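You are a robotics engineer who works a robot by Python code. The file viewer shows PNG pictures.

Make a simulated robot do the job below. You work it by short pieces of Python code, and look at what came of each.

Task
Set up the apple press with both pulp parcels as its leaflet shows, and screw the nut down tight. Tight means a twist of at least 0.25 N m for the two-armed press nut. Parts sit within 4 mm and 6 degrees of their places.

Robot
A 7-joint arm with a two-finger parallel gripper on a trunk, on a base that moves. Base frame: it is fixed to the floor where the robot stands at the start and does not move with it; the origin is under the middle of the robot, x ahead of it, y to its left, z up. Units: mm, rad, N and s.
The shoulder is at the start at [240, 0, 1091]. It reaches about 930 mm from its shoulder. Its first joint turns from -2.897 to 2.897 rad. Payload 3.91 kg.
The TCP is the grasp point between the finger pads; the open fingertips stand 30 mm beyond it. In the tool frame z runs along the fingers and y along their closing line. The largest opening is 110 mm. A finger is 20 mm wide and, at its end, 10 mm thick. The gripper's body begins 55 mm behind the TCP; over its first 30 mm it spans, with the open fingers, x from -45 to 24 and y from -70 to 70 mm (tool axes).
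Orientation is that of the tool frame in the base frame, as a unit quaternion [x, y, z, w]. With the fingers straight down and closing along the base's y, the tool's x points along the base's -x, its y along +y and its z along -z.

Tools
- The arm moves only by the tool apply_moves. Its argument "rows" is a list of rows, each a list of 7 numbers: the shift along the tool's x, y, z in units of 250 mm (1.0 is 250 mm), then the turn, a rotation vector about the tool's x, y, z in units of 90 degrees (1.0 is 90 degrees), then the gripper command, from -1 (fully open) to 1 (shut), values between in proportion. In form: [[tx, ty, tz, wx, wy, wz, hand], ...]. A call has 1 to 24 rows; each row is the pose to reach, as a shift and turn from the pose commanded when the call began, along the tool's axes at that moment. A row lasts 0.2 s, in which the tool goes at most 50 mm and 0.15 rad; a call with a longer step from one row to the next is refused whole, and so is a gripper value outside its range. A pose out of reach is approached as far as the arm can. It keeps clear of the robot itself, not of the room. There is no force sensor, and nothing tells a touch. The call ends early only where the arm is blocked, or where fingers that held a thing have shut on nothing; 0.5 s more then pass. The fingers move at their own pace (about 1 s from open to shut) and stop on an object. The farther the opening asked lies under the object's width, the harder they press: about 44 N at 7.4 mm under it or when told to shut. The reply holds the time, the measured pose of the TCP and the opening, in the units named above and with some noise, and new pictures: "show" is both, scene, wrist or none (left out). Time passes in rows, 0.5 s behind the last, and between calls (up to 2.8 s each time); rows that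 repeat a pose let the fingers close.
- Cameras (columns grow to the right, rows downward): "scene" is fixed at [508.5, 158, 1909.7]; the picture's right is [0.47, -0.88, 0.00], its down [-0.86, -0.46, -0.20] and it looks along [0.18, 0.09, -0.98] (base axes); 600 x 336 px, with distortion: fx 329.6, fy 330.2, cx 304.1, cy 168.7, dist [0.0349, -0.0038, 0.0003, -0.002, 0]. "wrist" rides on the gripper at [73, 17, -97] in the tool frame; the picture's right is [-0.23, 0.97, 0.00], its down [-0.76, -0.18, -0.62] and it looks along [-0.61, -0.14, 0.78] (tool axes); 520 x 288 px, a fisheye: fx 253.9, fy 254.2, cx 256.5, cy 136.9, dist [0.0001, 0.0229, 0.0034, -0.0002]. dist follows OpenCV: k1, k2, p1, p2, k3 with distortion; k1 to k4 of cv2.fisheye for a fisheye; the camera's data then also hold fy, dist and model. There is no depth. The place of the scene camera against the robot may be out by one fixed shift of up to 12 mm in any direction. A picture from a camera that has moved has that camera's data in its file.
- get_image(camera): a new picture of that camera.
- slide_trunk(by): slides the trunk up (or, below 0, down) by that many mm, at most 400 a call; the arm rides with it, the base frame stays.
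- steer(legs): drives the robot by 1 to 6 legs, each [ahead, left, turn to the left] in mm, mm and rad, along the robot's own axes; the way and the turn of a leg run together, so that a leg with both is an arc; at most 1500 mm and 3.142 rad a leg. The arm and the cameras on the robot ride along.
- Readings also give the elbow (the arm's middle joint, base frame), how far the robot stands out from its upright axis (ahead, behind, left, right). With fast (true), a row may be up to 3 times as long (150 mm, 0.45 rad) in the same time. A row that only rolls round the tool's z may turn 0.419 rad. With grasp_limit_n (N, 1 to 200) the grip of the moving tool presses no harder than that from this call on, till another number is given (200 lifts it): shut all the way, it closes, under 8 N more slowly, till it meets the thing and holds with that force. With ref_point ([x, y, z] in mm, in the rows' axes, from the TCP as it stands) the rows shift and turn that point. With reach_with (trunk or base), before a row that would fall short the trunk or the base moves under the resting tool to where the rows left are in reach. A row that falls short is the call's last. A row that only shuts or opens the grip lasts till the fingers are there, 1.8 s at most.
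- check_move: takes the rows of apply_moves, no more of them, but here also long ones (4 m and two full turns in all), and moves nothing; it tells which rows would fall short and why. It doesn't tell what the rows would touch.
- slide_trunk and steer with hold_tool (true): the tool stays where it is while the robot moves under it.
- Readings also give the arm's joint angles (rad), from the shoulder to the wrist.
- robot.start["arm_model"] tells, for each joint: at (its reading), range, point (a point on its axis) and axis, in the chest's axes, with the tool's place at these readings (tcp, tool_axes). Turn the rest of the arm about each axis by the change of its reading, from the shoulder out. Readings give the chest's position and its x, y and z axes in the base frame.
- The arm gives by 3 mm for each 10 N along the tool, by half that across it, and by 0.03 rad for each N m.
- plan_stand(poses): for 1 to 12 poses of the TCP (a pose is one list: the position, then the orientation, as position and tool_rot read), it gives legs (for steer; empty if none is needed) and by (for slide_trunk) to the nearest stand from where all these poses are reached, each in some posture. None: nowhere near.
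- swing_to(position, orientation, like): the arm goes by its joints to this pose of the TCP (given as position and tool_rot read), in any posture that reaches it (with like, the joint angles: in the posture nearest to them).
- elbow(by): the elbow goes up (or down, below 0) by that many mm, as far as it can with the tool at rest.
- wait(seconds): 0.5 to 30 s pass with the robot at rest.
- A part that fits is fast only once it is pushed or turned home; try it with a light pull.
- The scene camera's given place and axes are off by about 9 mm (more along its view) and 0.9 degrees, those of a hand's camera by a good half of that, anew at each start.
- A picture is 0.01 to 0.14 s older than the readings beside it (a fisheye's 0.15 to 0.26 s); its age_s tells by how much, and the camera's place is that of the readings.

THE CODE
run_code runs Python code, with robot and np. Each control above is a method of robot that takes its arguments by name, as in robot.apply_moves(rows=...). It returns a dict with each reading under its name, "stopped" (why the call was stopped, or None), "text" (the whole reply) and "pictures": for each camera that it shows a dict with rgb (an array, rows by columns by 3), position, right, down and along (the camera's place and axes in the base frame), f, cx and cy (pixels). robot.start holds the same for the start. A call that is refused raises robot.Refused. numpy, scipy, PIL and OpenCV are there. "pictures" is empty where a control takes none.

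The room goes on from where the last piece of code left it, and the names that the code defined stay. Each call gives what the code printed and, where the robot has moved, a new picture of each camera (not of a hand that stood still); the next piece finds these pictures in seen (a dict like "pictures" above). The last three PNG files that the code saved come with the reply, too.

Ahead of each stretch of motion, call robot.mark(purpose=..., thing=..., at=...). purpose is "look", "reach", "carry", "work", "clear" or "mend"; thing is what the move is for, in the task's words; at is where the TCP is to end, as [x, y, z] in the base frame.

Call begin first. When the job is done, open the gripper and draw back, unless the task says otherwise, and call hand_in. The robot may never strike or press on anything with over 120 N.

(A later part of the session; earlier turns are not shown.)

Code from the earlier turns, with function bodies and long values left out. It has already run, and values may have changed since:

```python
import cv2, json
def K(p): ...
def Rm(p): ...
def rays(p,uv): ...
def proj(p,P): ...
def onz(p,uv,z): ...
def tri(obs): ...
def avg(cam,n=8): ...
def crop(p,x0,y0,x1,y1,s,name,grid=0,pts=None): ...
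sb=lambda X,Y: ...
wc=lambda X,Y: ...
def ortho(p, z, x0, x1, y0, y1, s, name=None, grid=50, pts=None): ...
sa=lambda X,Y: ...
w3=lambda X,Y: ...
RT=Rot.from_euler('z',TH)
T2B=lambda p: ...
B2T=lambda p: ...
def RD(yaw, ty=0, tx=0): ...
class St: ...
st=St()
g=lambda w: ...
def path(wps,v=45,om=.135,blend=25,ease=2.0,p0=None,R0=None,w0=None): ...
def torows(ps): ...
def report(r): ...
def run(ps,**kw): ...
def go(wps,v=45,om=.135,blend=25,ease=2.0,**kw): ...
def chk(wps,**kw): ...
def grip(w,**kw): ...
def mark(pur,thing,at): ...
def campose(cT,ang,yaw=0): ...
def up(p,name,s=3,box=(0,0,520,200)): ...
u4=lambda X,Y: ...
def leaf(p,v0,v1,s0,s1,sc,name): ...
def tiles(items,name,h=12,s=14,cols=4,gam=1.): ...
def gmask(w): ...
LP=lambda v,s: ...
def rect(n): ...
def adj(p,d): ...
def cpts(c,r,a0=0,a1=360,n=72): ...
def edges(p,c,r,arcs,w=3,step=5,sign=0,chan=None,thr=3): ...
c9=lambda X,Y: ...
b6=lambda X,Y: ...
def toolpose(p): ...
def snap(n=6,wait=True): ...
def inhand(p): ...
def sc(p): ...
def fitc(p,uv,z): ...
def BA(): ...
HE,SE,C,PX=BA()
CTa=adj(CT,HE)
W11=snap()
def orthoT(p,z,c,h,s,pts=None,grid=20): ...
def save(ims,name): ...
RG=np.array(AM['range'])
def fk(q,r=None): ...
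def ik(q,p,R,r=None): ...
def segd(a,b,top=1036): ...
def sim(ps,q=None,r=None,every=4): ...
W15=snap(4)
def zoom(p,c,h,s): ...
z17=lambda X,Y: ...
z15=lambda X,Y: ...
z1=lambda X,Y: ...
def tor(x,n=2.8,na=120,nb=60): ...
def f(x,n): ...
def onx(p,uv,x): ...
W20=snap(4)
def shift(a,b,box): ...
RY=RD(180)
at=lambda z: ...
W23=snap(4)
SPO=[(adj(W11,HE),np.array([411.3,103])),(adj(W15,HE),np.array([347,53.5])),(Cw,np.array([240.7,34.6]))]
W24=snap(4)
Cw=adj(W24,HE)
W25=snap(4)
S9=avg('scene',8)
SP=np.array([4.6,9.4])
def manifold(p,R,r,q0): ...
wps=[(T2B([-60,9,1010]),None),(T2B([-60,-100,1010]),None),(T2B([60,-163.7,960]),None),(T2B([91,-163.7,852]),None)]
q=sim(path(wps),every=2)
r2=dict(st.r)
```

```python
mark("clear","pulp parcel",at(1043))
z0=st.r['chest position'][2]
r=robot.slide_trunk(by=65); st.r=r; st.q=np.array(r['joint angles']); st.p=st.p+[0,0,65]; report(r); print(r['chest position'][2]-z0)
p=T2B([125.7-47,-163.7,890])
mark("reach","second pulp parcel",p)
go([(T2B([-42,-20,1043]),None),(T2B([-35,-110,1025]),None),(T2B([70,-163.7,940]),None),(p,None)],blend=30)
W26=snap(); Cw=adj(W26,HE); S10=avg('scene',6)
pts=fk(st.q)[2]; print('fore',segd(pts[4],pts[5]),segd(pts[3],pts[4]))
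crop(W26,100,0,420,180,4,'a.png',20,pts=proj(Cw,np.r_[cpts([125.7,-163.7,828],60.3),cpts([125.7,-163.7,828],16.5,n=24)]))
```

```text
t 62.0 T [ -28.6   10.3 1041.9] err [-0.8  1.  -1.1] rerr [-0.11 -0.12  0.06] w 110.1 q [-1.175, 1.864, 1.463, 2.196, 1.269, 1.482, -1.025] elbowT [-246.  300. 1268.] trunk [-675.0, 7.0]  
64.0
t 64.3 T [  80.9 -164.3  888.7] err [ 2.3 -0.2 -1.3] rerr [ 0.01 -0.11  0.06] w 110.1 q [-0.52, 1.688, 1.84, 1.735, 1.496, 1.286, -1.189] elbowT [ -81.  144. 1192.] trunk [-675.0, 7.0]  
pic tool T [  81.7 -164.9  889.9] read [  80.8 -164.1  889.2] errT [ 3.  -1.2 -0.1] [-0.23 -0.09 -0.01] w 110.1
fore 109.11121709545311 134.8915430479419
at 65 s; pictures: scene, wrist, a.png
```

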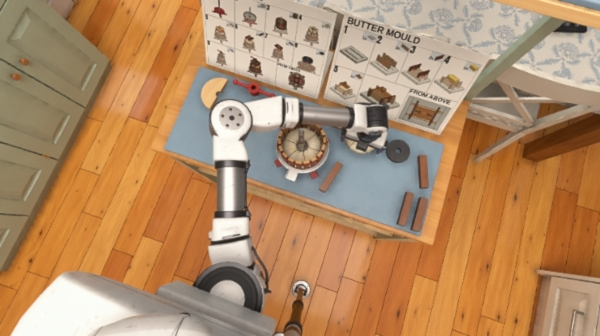

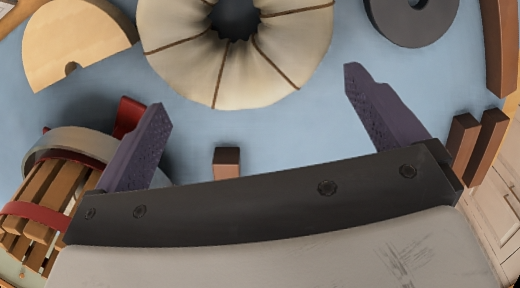

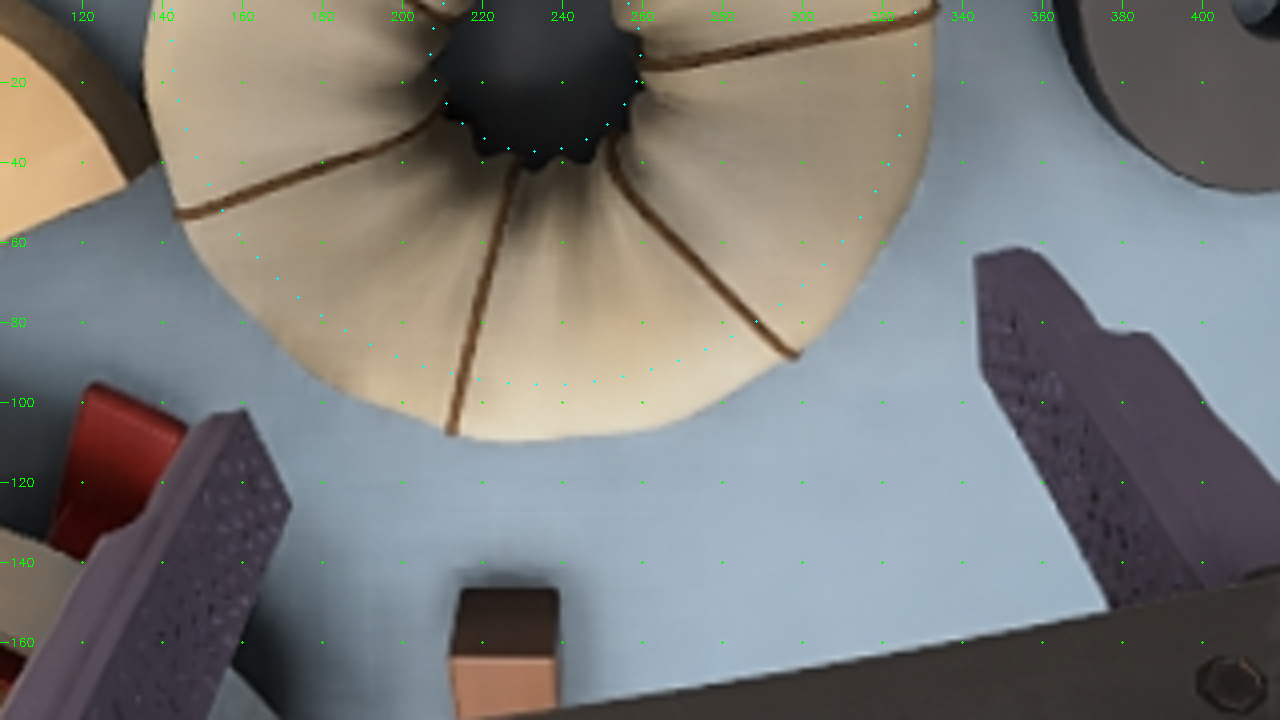

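```python
p=T2B([88.8,-164.2,852])
mark("reach","second pulp parcel",p)
go([(T2B([79.5,-164.2,853]),None),(p,None)],v=16,blend=8,ease=1)
grip(96)
W27=snap(4); print(onz(CTa,[[236.5,45.5]],24.5),shift(W20,W27,(195,15,280,90)))
```

```text
t 66.0 T [  87.5 -164.7  851.5] err [-1.2 -0.7 -0.5] rerr [-0.   -0.    0.18] w 110.1 q [-0.497, 1.609, 1.88, 1.677, 1.562, 1.26, -1.175] elbowT [ -77.  137. 1166.] trunk [-675.0, 7.0]  
t 66.8 T [  87.8 -164.6  851.5] err [-0.9 -0.5 -0.5] rerr [0.11 0.01 0.18] w 108.8 q [-0.497, 1.611, 1.88, 1.677, 1.562, 1.26, -1.176] elbowT [ -77.  137. 1166.] trunk [-675.0, 7.0]  
pic tool T [  89.2 -163.4  852.3] read [  87.7 -164.8  851.5] errT [0.4 0.8 0.3] [0.08 0.05 0.14] w 108.8
[[33.017  0.397 24.5  ]] [-1.29 -2.82  0.93]
at 67 s; pictures: scene, wrist
```

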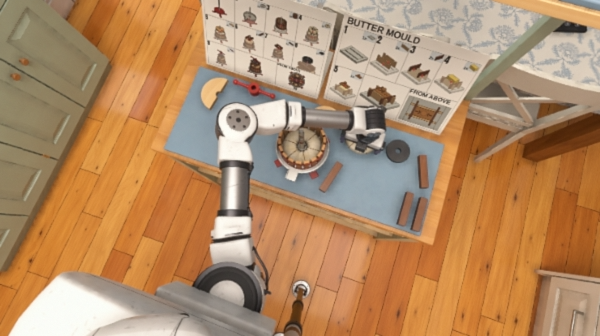

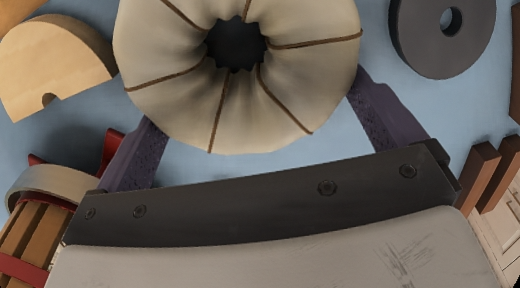

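```python
off=onz(CTa,[[235.2,42.7]],24.5)[0]*[1,1,0]; print(off)
mark("carry","second pulp parcel",at(978))
go([(st.p+[0,0,70],None),(T2B([30,-110,1097]),None),(at(1097),RY),(at(1087),RY)],v=36,blend=16,ease=2.5)
W28=snap(3); s=shift(W27,W28,(190,80,290,140)); print(s)
assert s is not None and abs(s[0])<2 and abs(s[1])<2
go([(at(978),RY)],v=24,ease=2.5)
W29=snap(3); print(shift(W27,W29,(270,20,350,120)))
```

```text
[34.634  0.149  0.   ]
t 70.5 T [ -31.7    9.9 1083.7] err [-1.7  0.1 -3.3] rerr [-0.03  0.34  0.18] w 108.7 q [-1.175, 1.841, 1.333, 2.164, 1.21, 1.611, -1.03] elbowT [-245.  301. 1264.] trunk [-675.0, 7.0]  
pic tool T [ -30.6   10.1 1084.7] read [ -32.1    9.6 1083.9] errT [-0.5  0.5 -2.3] [0.01 0.24 0.11] w 108.7
[-0.03 -0.06  0.97]
t 73.0 T [-30.9  10.  978.4] err [-0.9  0.3  0.4] rerr [-0.02  0.23  0.29] w 108.7 q [-1.154, 1.717, 1.574, 2.231, 1.454, 1.48, -1.075] elbowT [-233.  308. 1212.] trunk [-675.0, 7.0]  
pic tool T [-29.5   8.1 978.7] read [-31.1   9.9 978.4] errT [ 0.5 -1.4  0.7] [0.16 0.01 0.25] w 108.7
[ 0.13 -0.05  0.89]
at 74 s; pictures: scene, wrist
```

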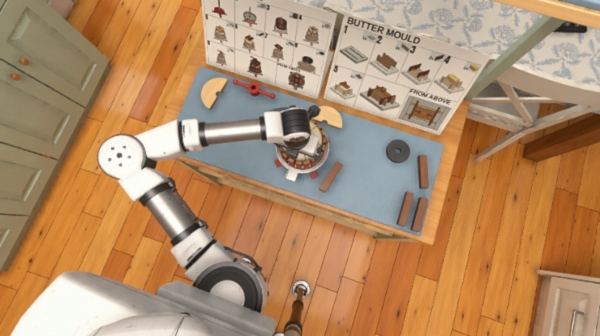

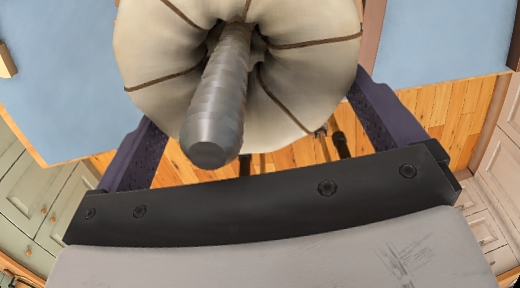

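```python
mark("clear","second pulp parcel",at(978))
grip(110)
W30=snap(6); Cw=adj(W30,HE)
crop(W30,90,0,410,180,4,'a.png',20,pts=proj(Cw,np.r_[cpts([*SP,908],60.3),cpts([*SP,941.5],68.3,10.5,370.5,n=18)]))
C26=adj(W26,HE); C27=adj(W27,HE)
save([orthoT(c,824,[155,-28],75,3.5) for c in (C26,C27,C['S'])],'b.png')
save([orthoT(c,824,[95,380],75,3.5) for c in (adj(W23,HE),C['W5'],C['S'])],'c.png')
```

```text
t 74.3 T [-32.2   9.8 977.5] err [-2.1 -0.1 -0.5] rerr [0.11 0.01 0.29] w 110.1 q [-1.157, 1.716, 1.578, 2.236, 1.461, 1.477, -1.077] elbowT [-237.  310. 1215.] trunk [-675.0, 7.0]  
pic tool T [-31.6   8.7 976.9] read [-32.3   9.8 977.5] errT [-1.5 -0.8 -1.1] [0.07 0.02 0.14] w 110.1
at 75 s; pictures: scene, wrist, a.png, b.png, c.png
```

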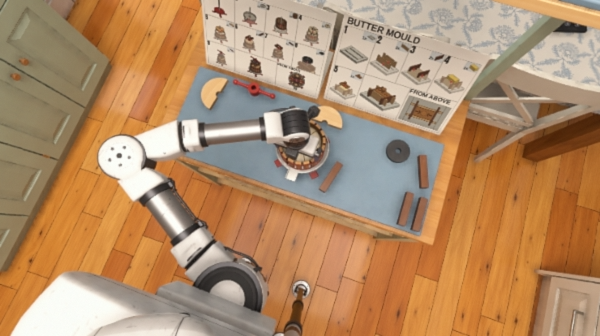

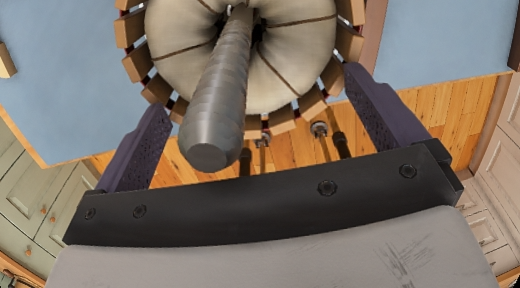

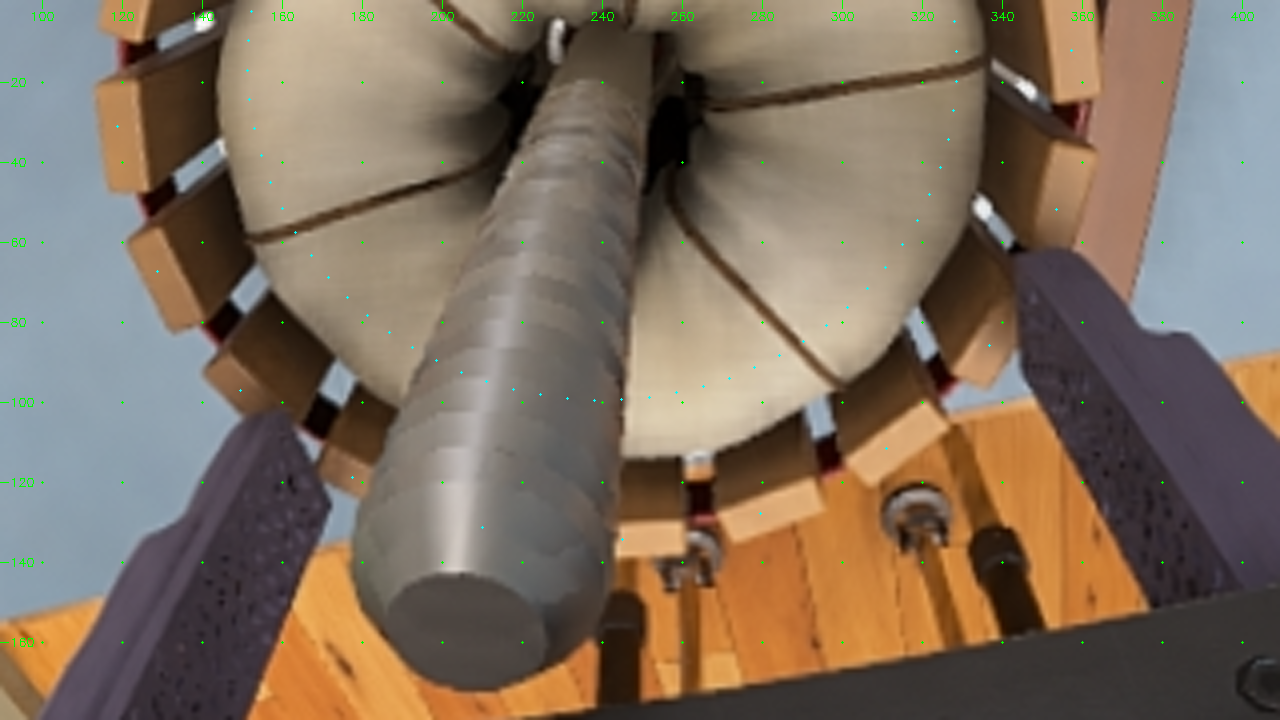

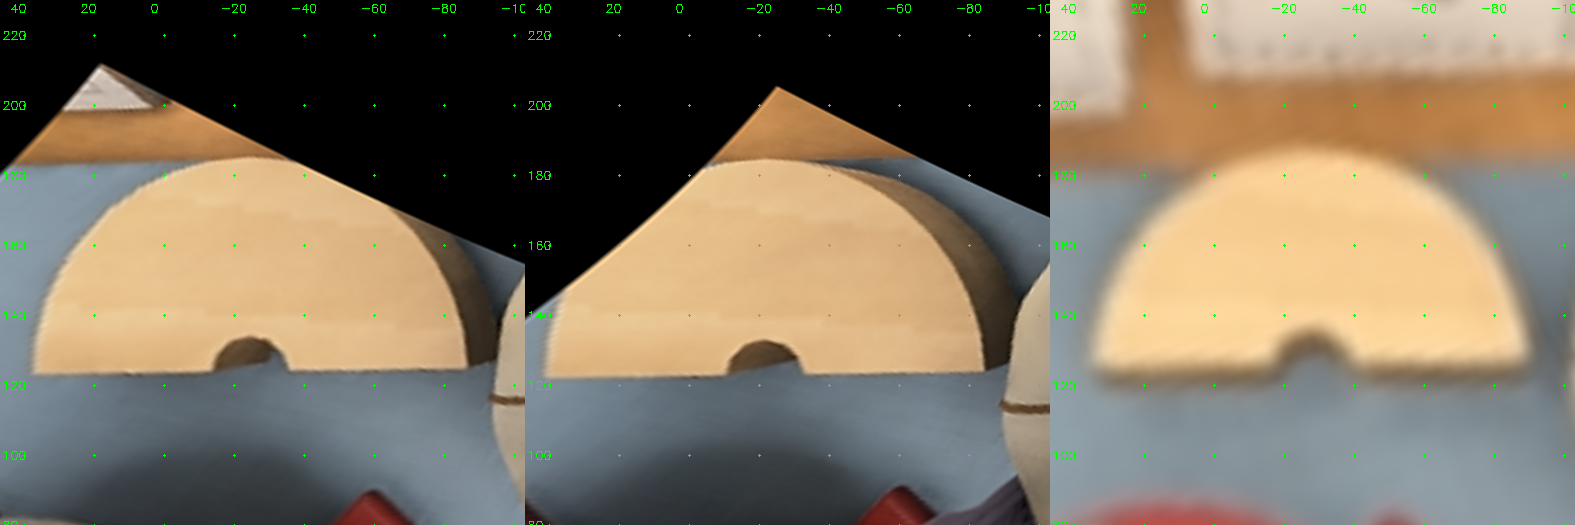

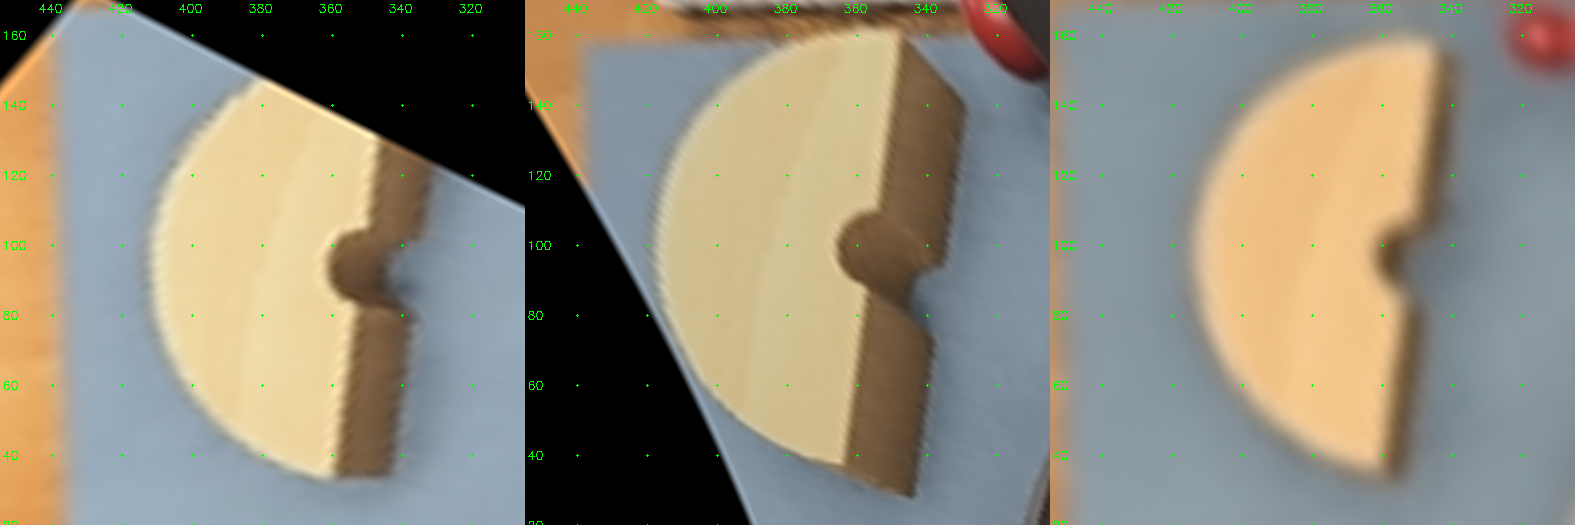

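```python
def tl(uv,z): return onz(CTa,uv,z)
a=tl([[143,53],[334,1.5],[212.5,108],[299,88]],61.3); b=tl([[152,59.5],[336.5,15],[300,95.5]],68); h=tl([[234,16]],61.3)
print(a,h,b,np.linalg.norm(a[0]-a[1]),np.linalg.norm(b[0]-b[1])); print('parcel',b[:2].mean(0)-a[:2].mean(0)+h,'spindle',tl([[206.3,157]],-60))
oo=lambda c,cen,X,Y,i:proj(c,T2B([cen[0]+75-Y/3.5,cen[1]+75-(X-525*i)/3.5,824]))[0]
c=[155,-28]
for n,o in [('b2L',[(C26,oo(C26,c,33,375,0)),(C27,oo(C27,c,544,378,1)),(C['S'],oo(C['S'],c,1091,368,2))]),('b2R',[(C26,oo(C26,c,468,369,0)),(C27,oo(C27,c,986,372,1)),(C['S'],oo(C['S'],c,1531,362,2))])]:
    X,e=tri(o); print(n,B2T(X),e)
# thickness from the vertical corner edge
for cc,X,Y,i,cen,top in [(C26,496,366,0,c,None)]:
    for z in (807,809,811): print(z,B2T(onz(cc,[oo(cc,cen,X,Y,i)],z)))
C23=adj(W23,HE); c=[95,380]
X,e=tri([(C23,oo(C23,c,335,479,0)),(C['S'],oo(C['S'],c,1383,476,2))]); print('b1A',B2T(X),e)
for z in (805,807,809,811): print(z,B2T(onz(C23,[oo(C23,c,389,477,0)],z)))
wps=[(T2B([-45,20,1010]),None),(T2B([-45,120,1010]),None),(T2B([65,383,880]),RD(173.5)),(T2B([65,383,848]),None),(T2B([-60,100,1060]),RD(230)),(T2B([-24,-25,975]),RD(270)),(T2B([-24,-55,1010]),RD(270)),(T2B([154,-61,1000]),RD(270)),(T2B([154,-61,848]),RD(270))]
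sim(path(wps),every=4);
```

```text
[[ 35.877 -69.76   61.3  ]
 [ 39.178  62.11   61.3  ]
 [-20.318 -35.421  61.3  ]
 [-18.314  30.318  61.3  ]] [[41.907 -1.451 61.3  ]] [[ 27.497 -68.665  68.   ]
 [ 28.429  64.502  68.   ]
 [-28.516  30.661  68.   ]] 131.9113124918441 133.17049192529774
parcel [[32.343  0.292 68.   ]] spindle [[ 35.716  -0.185 -60.   ]]
b2L [123.341  34.61  827.291] [array([-0.7,  0.5]), array([ 0.4, -0.7]), array([0. , 0.1])]
b2R [125.145 -90.015 829.922] [array([0. , 0.5]), array([ 1.2, -0.1]), array([-0.1, -0.2])]
807 [[122.808 -85.663 807.   ]]
809 [[123.116 -86.728 809.   ]]
811 [[123.424 -87.792 811.   ]]
b1A [ 33.524 359.517 824.152] [array([-0.2, -0.1]), array([0. , 0.1])]
805 [[ 33.325 362.406 805.   ]]
807 [[ 33.366 360.454 807.   ]]
809 [[ 33.407 358.501 809.   ]]
811 [[ 33.448 356.549 811.   ]]
0 [-35.  13. 988.] q [-1.17  1.73  1.55  2.24  1.43  1.49 -1.06] elb [-240.  310. 1217.] fore 161 hand 39 miss 0.0
4 [-31. 154. 993.] q [-1.46  1.69  1.53  2.12  1.45  1.54 -0.64] elb [-337.  347. 1205.] fore 220 hand 149 miss 0.0
8 [ 32. 304. 919.] q [-1.43  1.58  1.67  1.65  1.57  1.47 -0.14] elb [-325.  348. 1160.] fore 308 hand 295 miss 0.0
12 [ 48. 344. 877.] q [-1.39  1.52  1.71  1.47  1.61  1.42 -0.11] elb [-310.  343. 1136.] fore 341 hand 338 miss 0.0
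16 [-11. 210. 977.] q [-1.49  1.66  1.57  1.98  1.49  1.54 -0.98] elb [-345.  350. 1192.] fore 249 hand 202 miss 0.0
20 [ -55.   83. 1048.] q [-1.4   1.81  1.41  2.24  1.28  1.55 -1.82] elb [-317.  333. 1252.] fore 237 hand 95 miss 0.0
24 [-28. -12. 984.] q [-1.09  1.83  1.62  2.22  1.39  1.38 -2.6 ] elb [-218.  289. 1251.] fore 158 hand 39 miss 0.0
28 [  84.  -59. 1004.] q [-0.8   1.82  1.64  1.81  1.34  1.44 -2.56] elb [-141.  222. 1247.] fore 187 hand 105 miss 0.0
32 [154. -61. 892.] q [-0.64  1.65  1.81  1.52  1.48  1.34 -2.43] elb [-101.  183. 1178.] fore 117 hand 165 miss 0.0
34 [154. -61. 848.] q [-0.62  1.59  1.86  1.49  1.53  1.28 -2.43] elb [ -98.  178. 1155.] fore 90 hand 165 miss 0.0
at 75 s; pictures: none, as the robot has not moved
```

```python
C29=adj(W29,HE); C25=adj(W25,HE); C30=adj(W30,HE)
def cross(z): return T2B(np.array([[SP[0]+d,SP[1],z] for d in range(-64,65,4)]+[[SP[0],SP[1]+d,z] for d in range(-64,65,4)]))
save([orthoT(c,z,[SP[0]-10,SP[1]],75,5,cross(z),grid=100)[100:] for c,z in ((C29,973),(C30,928))],'a.png')
save([orthoT(c,z,[SP[0]-10,SP[1]],75,5,cross(z),grid=100)[100:] for c,z in ((adj(W24,HE),987),(C25,890))],'b.png')
```

```text
at 75 s; pictures: a.png, b.png
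```

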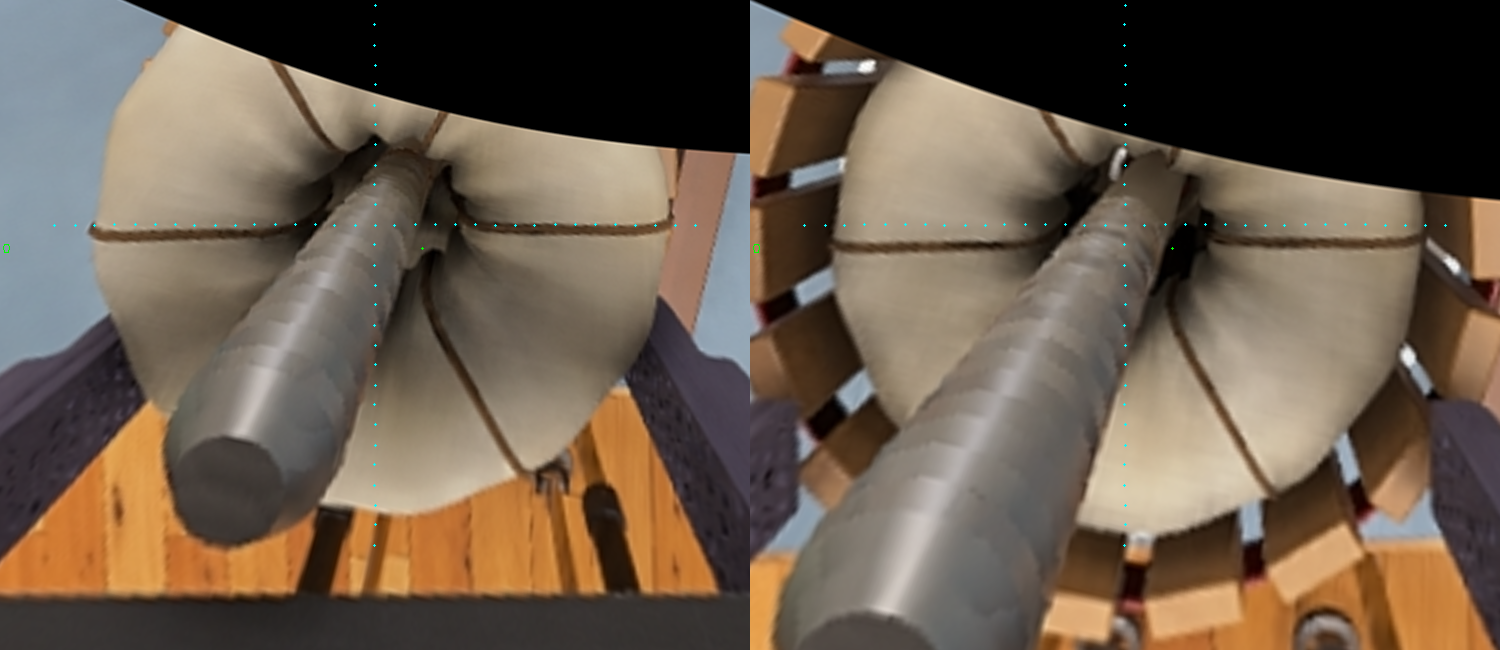

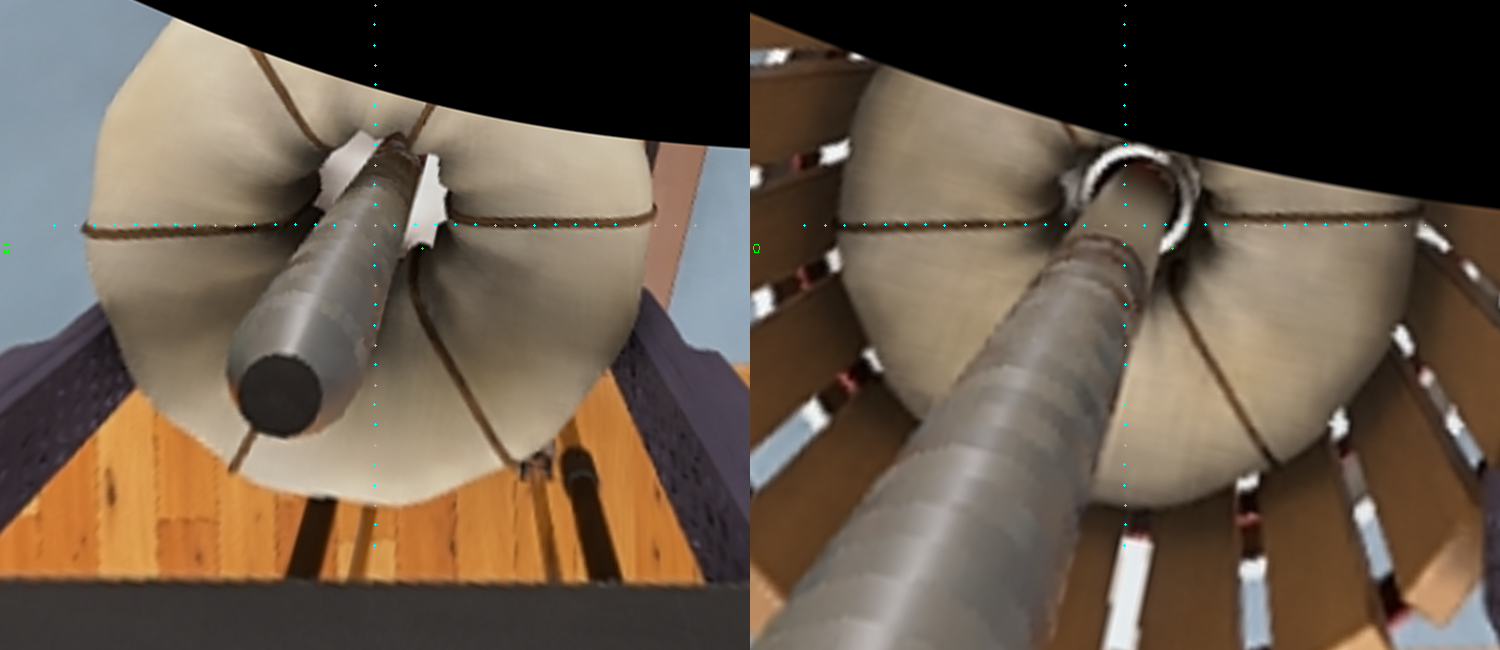

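```python
p=T2B([65.5,382.9,872])
mark("reach","half board",p)
go([(T2B([-46,12,992]),None),(T2B([-46,110,995]),None),(T2B([60,378,915]),RD(173.3),72),(p,None)],blend=16)
W31=snap(); Cw=adj(W31,HE); S11=avg('scene',12)
save([orthoT(Cw,825,[85,380],75,4.5),orthoT(sc(S11),928,SP,75,4.5,np.r_[cross(928),cpts([*SP,928],60)],grid=100)],'a.png')
```

```text
t 77.9 T [ 63.5 381.7 870. ] err [-1.8 -1.5 -2. ] rerr [ 0.23 -0.11  0.22] w 72.1 q [-1.333, 1.515, 1.731, 1.3, 1.585, 1.401, 0.14] elbowT [-290.  337. 1136.] trunk [-675.0, 7.0]  
pic tool T [ 62.9 382.9 870. ] read [ 63.5 381.9 870. ] errT [-2.6  0.  -2. ] [ 0.27 -0.04  0.22] w 72.1
at 78 s; pictures: scene, wrist, a.png
```

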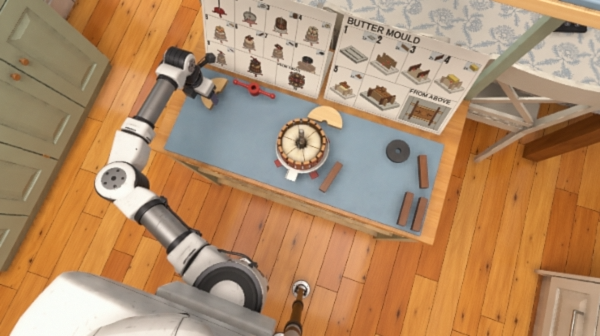

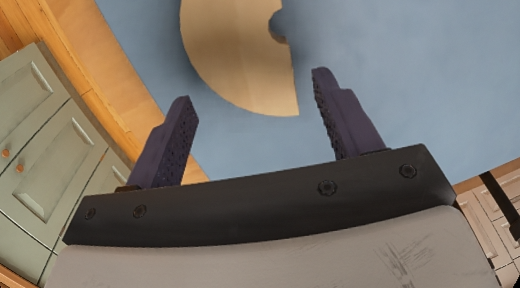

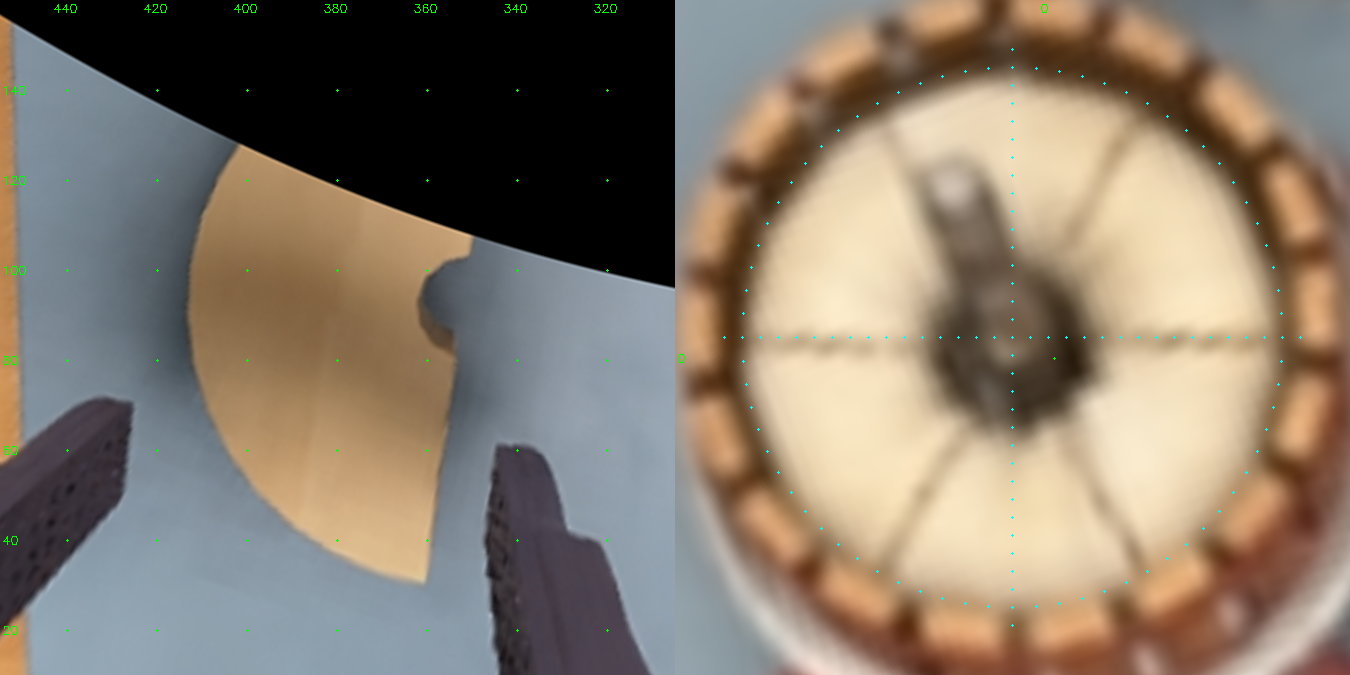

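```python
p=T2B([64.5,384.5,849])
mark("reach","half board",p)
go([(p,RD(172.3))],v=14,ease=1)
grip(44)
W32=snap()
def orthoH(p,z,c,h,s,pts=None,grid=10):
    # in tool frame: up=+x, right=+y
    t=(h-(np.arange(int(2*h*s))+.5)/s); X,Y=np.meshgrid(c[0]+t,c[1]-t,indexing='ij')
    uv=proj(CTa,np.stack([X.ravel(),Y.ravel(),np.full(X.size,z)],1)).reshape(*X.shape,2).astype(np.float32)
    im=cv2.remap(p['rgb'],uv[...,0],uv[...,1],cv2.INTER_CUBIC)
    px=lambda x,y:(int((y-c[1]+h)*s),int((c[0]+h-x)*s))
    xs=np.arange(np.ceil((c[0]-h)/grid)*grid,c[0]+h,grid); ys=np.arange(np.ceil((c[1]-h)/grid)*grid,c[1]+h,grid)
    for x in xs:
        cv2.putText(im,str(int(x)),(2,px(x,0)[1]+4),0,.4,(0,255,0),1)
        for y in ys: cv2.circle(im,px(x,y),1,(0,255,0),-1)
    for y in ys: cv2.putText(im,str(int(y)),(px(0,y)[0]-10,12),0,.4,(0,255,0),1)
    if pts is not None:
        for q in pts: cv2.circle(im,px(q[0],q[1]),1,(0,255,255),-1)
    return im
save([orthoH(W32,23.5,[20,0],60,7)],'a.png')
```

```text
t 79.2 T [ 61.9 384.4 845.8] err [-2.6 -0.5 -3.2] rerr [-0.   -0.    0.19] w 72.1 q [-1.326, 1.484, 1.754, 1.276, 1.604, 1.37, 0.171] elbowT [-288.  337. 1122.] trunk [-675.0, 7.0]  
t 80.0 T [ 61.9 384.4 845.9] err [-2.6 -0.6 -3.1] rerr [-0.   -0.    0.08] w 52.6 q [-1.326, 1.484, 1.754, 1.276, 1.604, 1.37, 0.171] elbowT [-288.  337. 1122.] trunk [-675.0, 7.0]  
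pic tool T [ 63.  384.4 845.6] read [ 61.9 384.4 845.9] errT [-1.5 -0.1 -3.4] [ 0.06 -0.11 -0.07] w 52.6
at 81 s; pictures: scene, wrist, a.png
```

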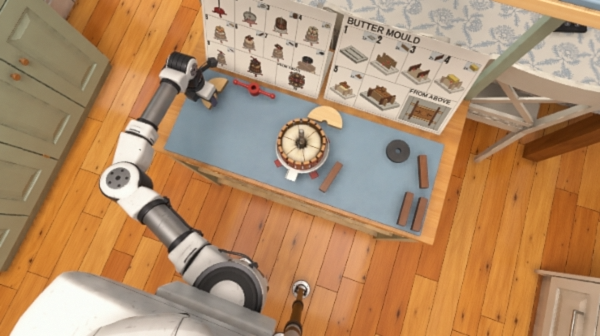

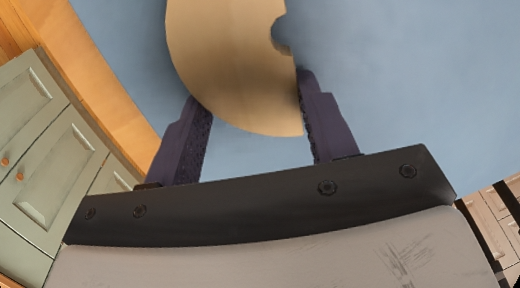

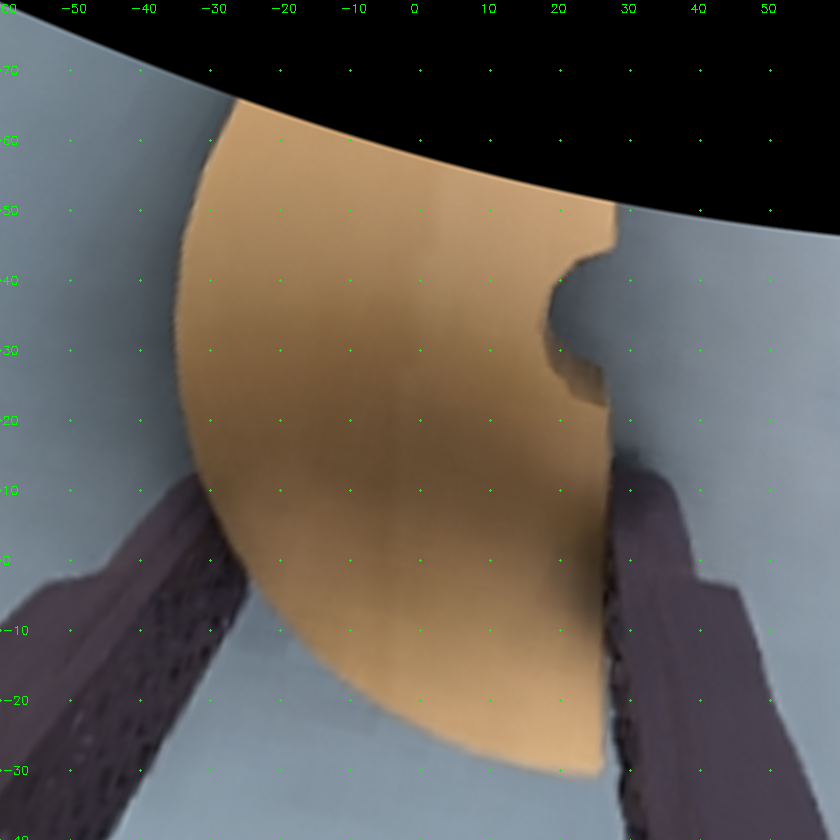

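```python
RY=RD(271.8); off=np.array([34.5,28.3,0])
mark("carry","half board",at(974))
wps=[(st.p+[0,0,60],None),(T2B([-45,200,1002]),RD(225)),(T2B([-66,60,1002]),RD(262)),(T2B([-66,-26,1000]),RY),(at(994),RY),(at(985),RY)]
chk(wps)
go(wps,v=38,blend=12,ease=2.5)
W33=snap(); Cw=adj(W33,HE); S12=avg('scene',8)
save([orthoT(Cw,985-20.3,SP,80,4.5,np.r_[cross(965),cpts([*SP,965],62.3)],grid=100),orthoT(Cw,941.5,SP,80,4.5,cpts([*SP,941.5],68.3,10.5,370.5,n=18),grid=100)],'a.png')
crop(W33,100,0,420,180,3,'b.png',20,pts=proj(Cw,cpts([*SP,1037],4.5,n=16)))
```

```text
19 rows: every row is in reach
t 84.9 T [-23.6 -25.8 986.5] err [-1.  -0.   1.5] rerr [-0.16 -0.02  0.23] w 52.6 q [-1.054, 1.838, 1.611, 2.204, 1.375, 1.381, -2.733] elbowT [-209.  282. 1252.] trunk [-675.0, 7.0]  
pic tool T [-23.2 -26.2 986.5] read [-23.7 -26.1 986.5] errT [-0.6 -0.2  1.5] [-0.04  0.1   0.17] w 52.3
at 85 s; pictures: scene, wrist, a.png, b.png
```

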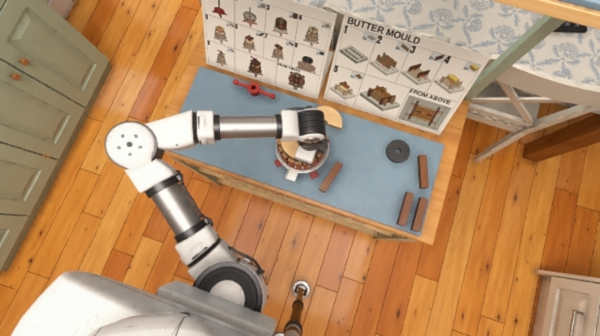

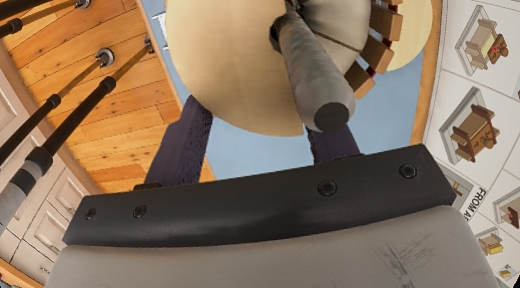

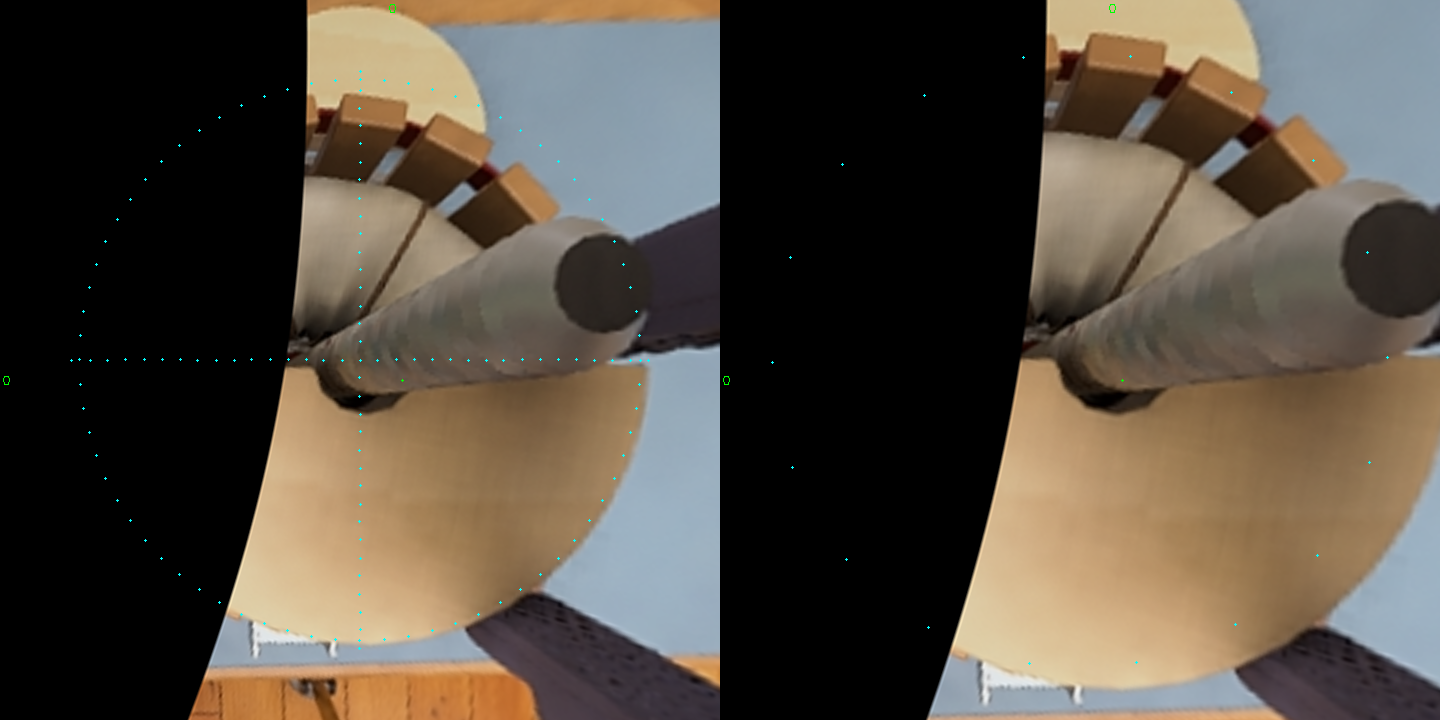

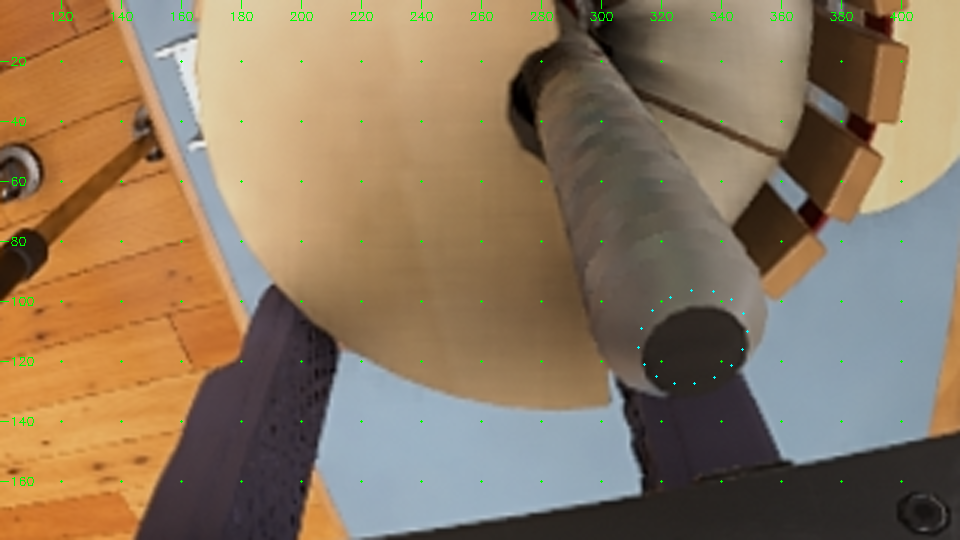

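```python
print(onz(CTa,[[331,116.5]],-51.5)); SPO.append((Cw,np.array([331,116.5]))); SPO.append((C30,np.array([206.3,157]))); print(B2T(tri(SPO)[0]))
d=RT.apply([.7,0,0])
go([(at(973.5)+d,RY)],v=8,ease=1)
W34=snap(4); print(shift(W33,W34,(170,60,260,140)))
```

```text
[[ 34.06   28.775 -51.5  ]]
[   4.679    9.45  1037.325]
t 86.5 T [-24.4 -25.1 972.7] err [-2.6  0.5 -0.8] rerr [-0.25  0.06  0.23] w 52.3 q [-1.047, 1.824, 1.642, 2.208, 1.405, 1.365, -2.74] elbowT [-208.  281. 1250.] trunk [-675.0, 7.0]  
pic tool T [-22.7 -25.7 973.5] read [-24.4 -25.1 972.7] errT [-0.8  0.3  0. ] [-0.01  0.1   0.2 ] w 52.2
[0.21 0.26 0.98]
at 87 s; pictures: scene, wrist
```

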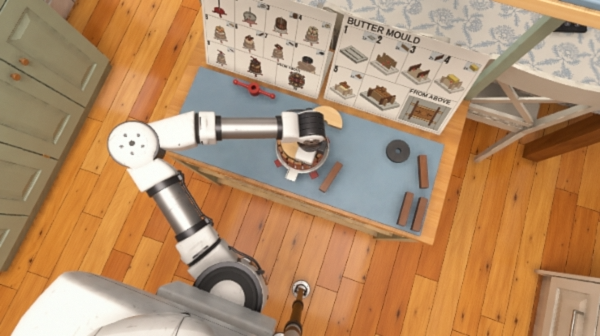

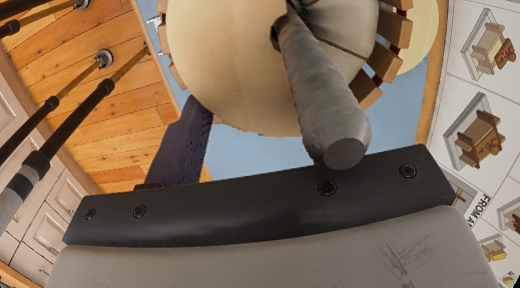

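```python
mark("clear","half board",st.p)
grip(64)
W35=snap(4); Cw=adj(W35,HE)
save([orthoT(Cw,z,SP,80,4.5,np.r_[cross(z),cpts([*SP,z],62.3)],grid=100) for z in (944,)],'a.png')
```

```text
t 87.7 T [-24.4 -25.1 972.7] err [-2.6  0.5 -0.8] rerr [-0.25  0.06  0.23] w 64.1 q [-1.047, 1.824, 1.642, 2.206, 1.403, 1.365, -2.74] elbowT [-208.  281. 1250.] trunk [-675.0, 7.0]  
pic tool T [-22.6 -25.7 973.6] read [-24.4 -25.1 972.7] errT [-0.7  0.3  0.1] [-0.    0.1   0.21] w 64.1
at 88 s; pictures: scene, wrist, a.png
```

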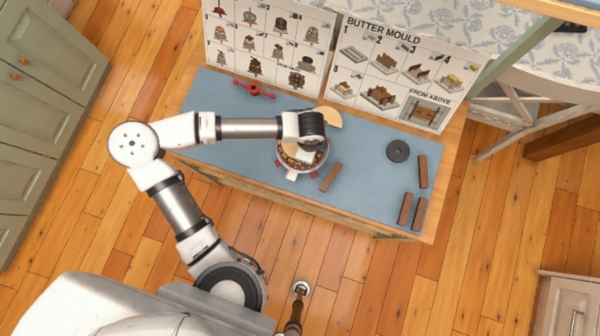

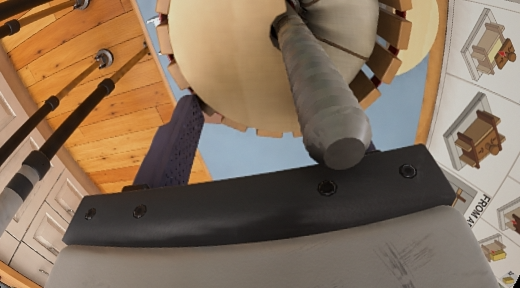

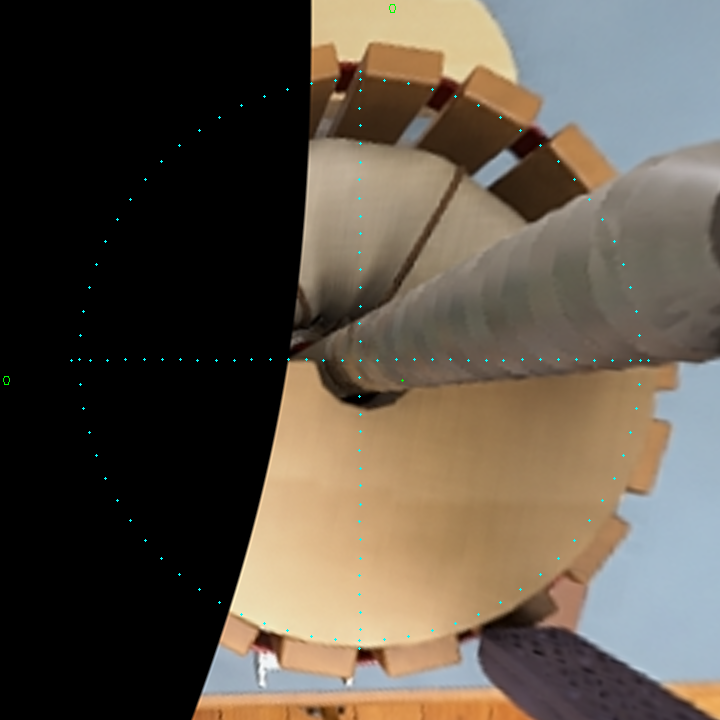

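```python
p=T2B([152.7,-60.8,872])
mark("reach","second half board",p)
go([(T2B([-22,-36,1000]),None),(T2B([135,-60,995]),RD(270.8),70),(T2B([152.7,-60.8,930]),None),(p,None)],blend=16)
W36=snap(); Cw=adj(W36,HE); S13=avg('scene',8)
pts=fk(st.q)[2]; print('fore',segd(pts[4],pts[5]),segd(pts[3],pts[4]))
save([orthoT(Cw,825,[155,-45],75,4.5),orthoT(sc(S13),948.5,SP,75,4.5,np.r_[cross(948),cpts([*SP,948],62.3)],grid=100)],'a.png')
```

```text
t 90.4 T [151.6 -60.  871.6] err [-1.2  0.7 -0.4] rerr [-0.09  0.07  0.27] w 68.2 q [-0.639, 1.613, 1.831, 1.52, 1.513, 1.312, -2.457] elbowT [ -99.  183. 1164.] trunk [-675.0, 7.0]  
pic tool T [152.8 -61.1 871. ] read [151.4 -59.9 871.9] errT [ 0.1 -0.3 -1. ] [ 0.06 -0.09  0.25] w 68.2
fore 102.49644673773734 152.25829272100697
at 91 s; pictures: scene, wrist, a.png
```

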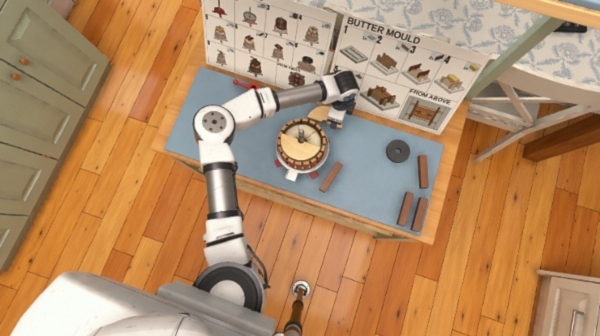

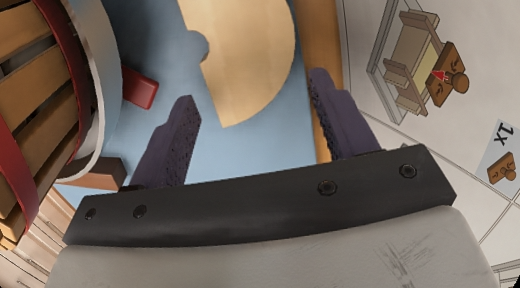

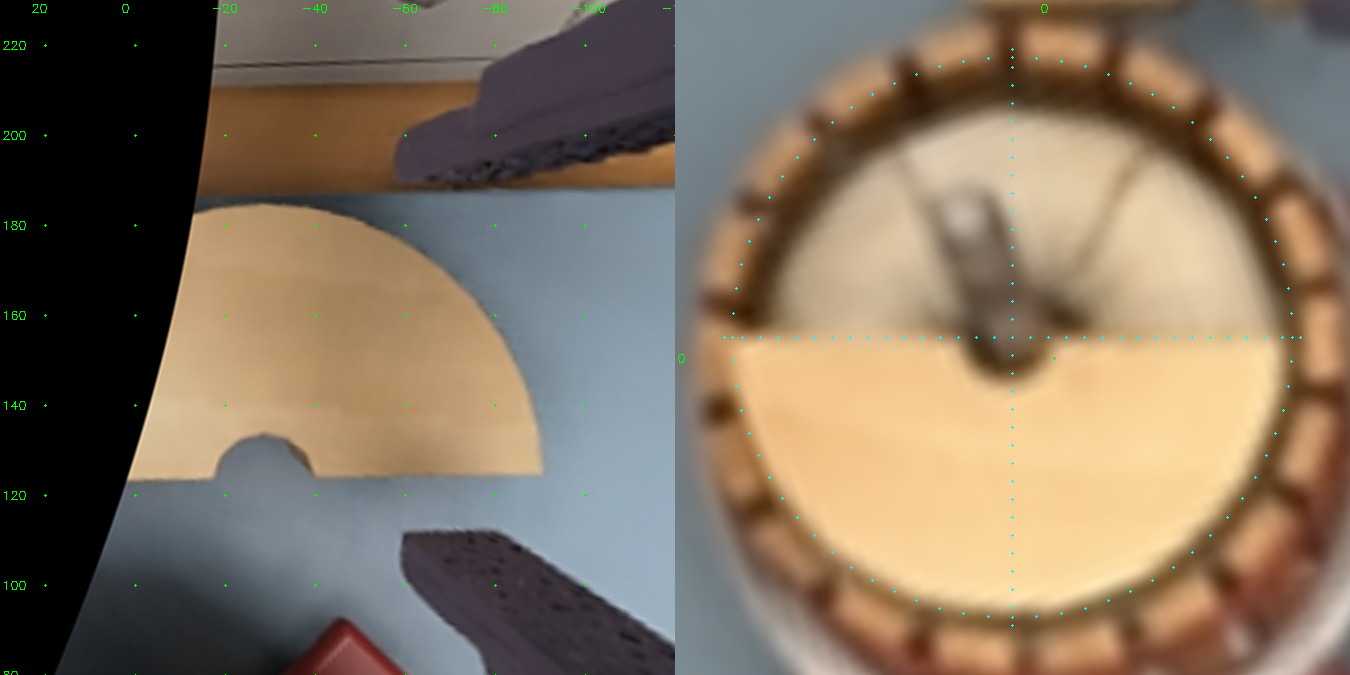

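```python
p=T2B([151.7,-61.5,848.5])
mark("reach","second half board",p)
go([(p,RD(270.8))],v=14,ease=1)
grip(44)
W37=snap()
save([orthoH(W37,23.5,[20,0],60,7)],'a.png')
```

```text
t 91.9 T [150.5 -61.6 849.2] err [-1.2 -0.3  0.7] rerr [-0.09  0.07  0.27] w 68.2 q [-0.632, 1.583, 1.859, 1.51, 1.541, 1.283, -2.463] elbowT [ -98.  181. 1154.] trunk [-675.0, 7.0]  
t 92.7 T [150.4 -61.7 849.2] err [-1.3 -0.4  0.7] rerr [-0.09  0.07  0.27] w 52.5 q [-0.632, 1.583, 1.859, 1.511, 1.541, 1.283, -2.463] elbowT [ -98.  181. 1154.] trunk [-675.0, 7.0]  
pic tool T [150.4 -62.1 849. ] read [150.4 -61.6 849.2] errT [-1.3 -0.6  0.5] [-0.03 -0.12  0.21] w 52.5
at 93 s; pictures: scene, wrist, a.png
```

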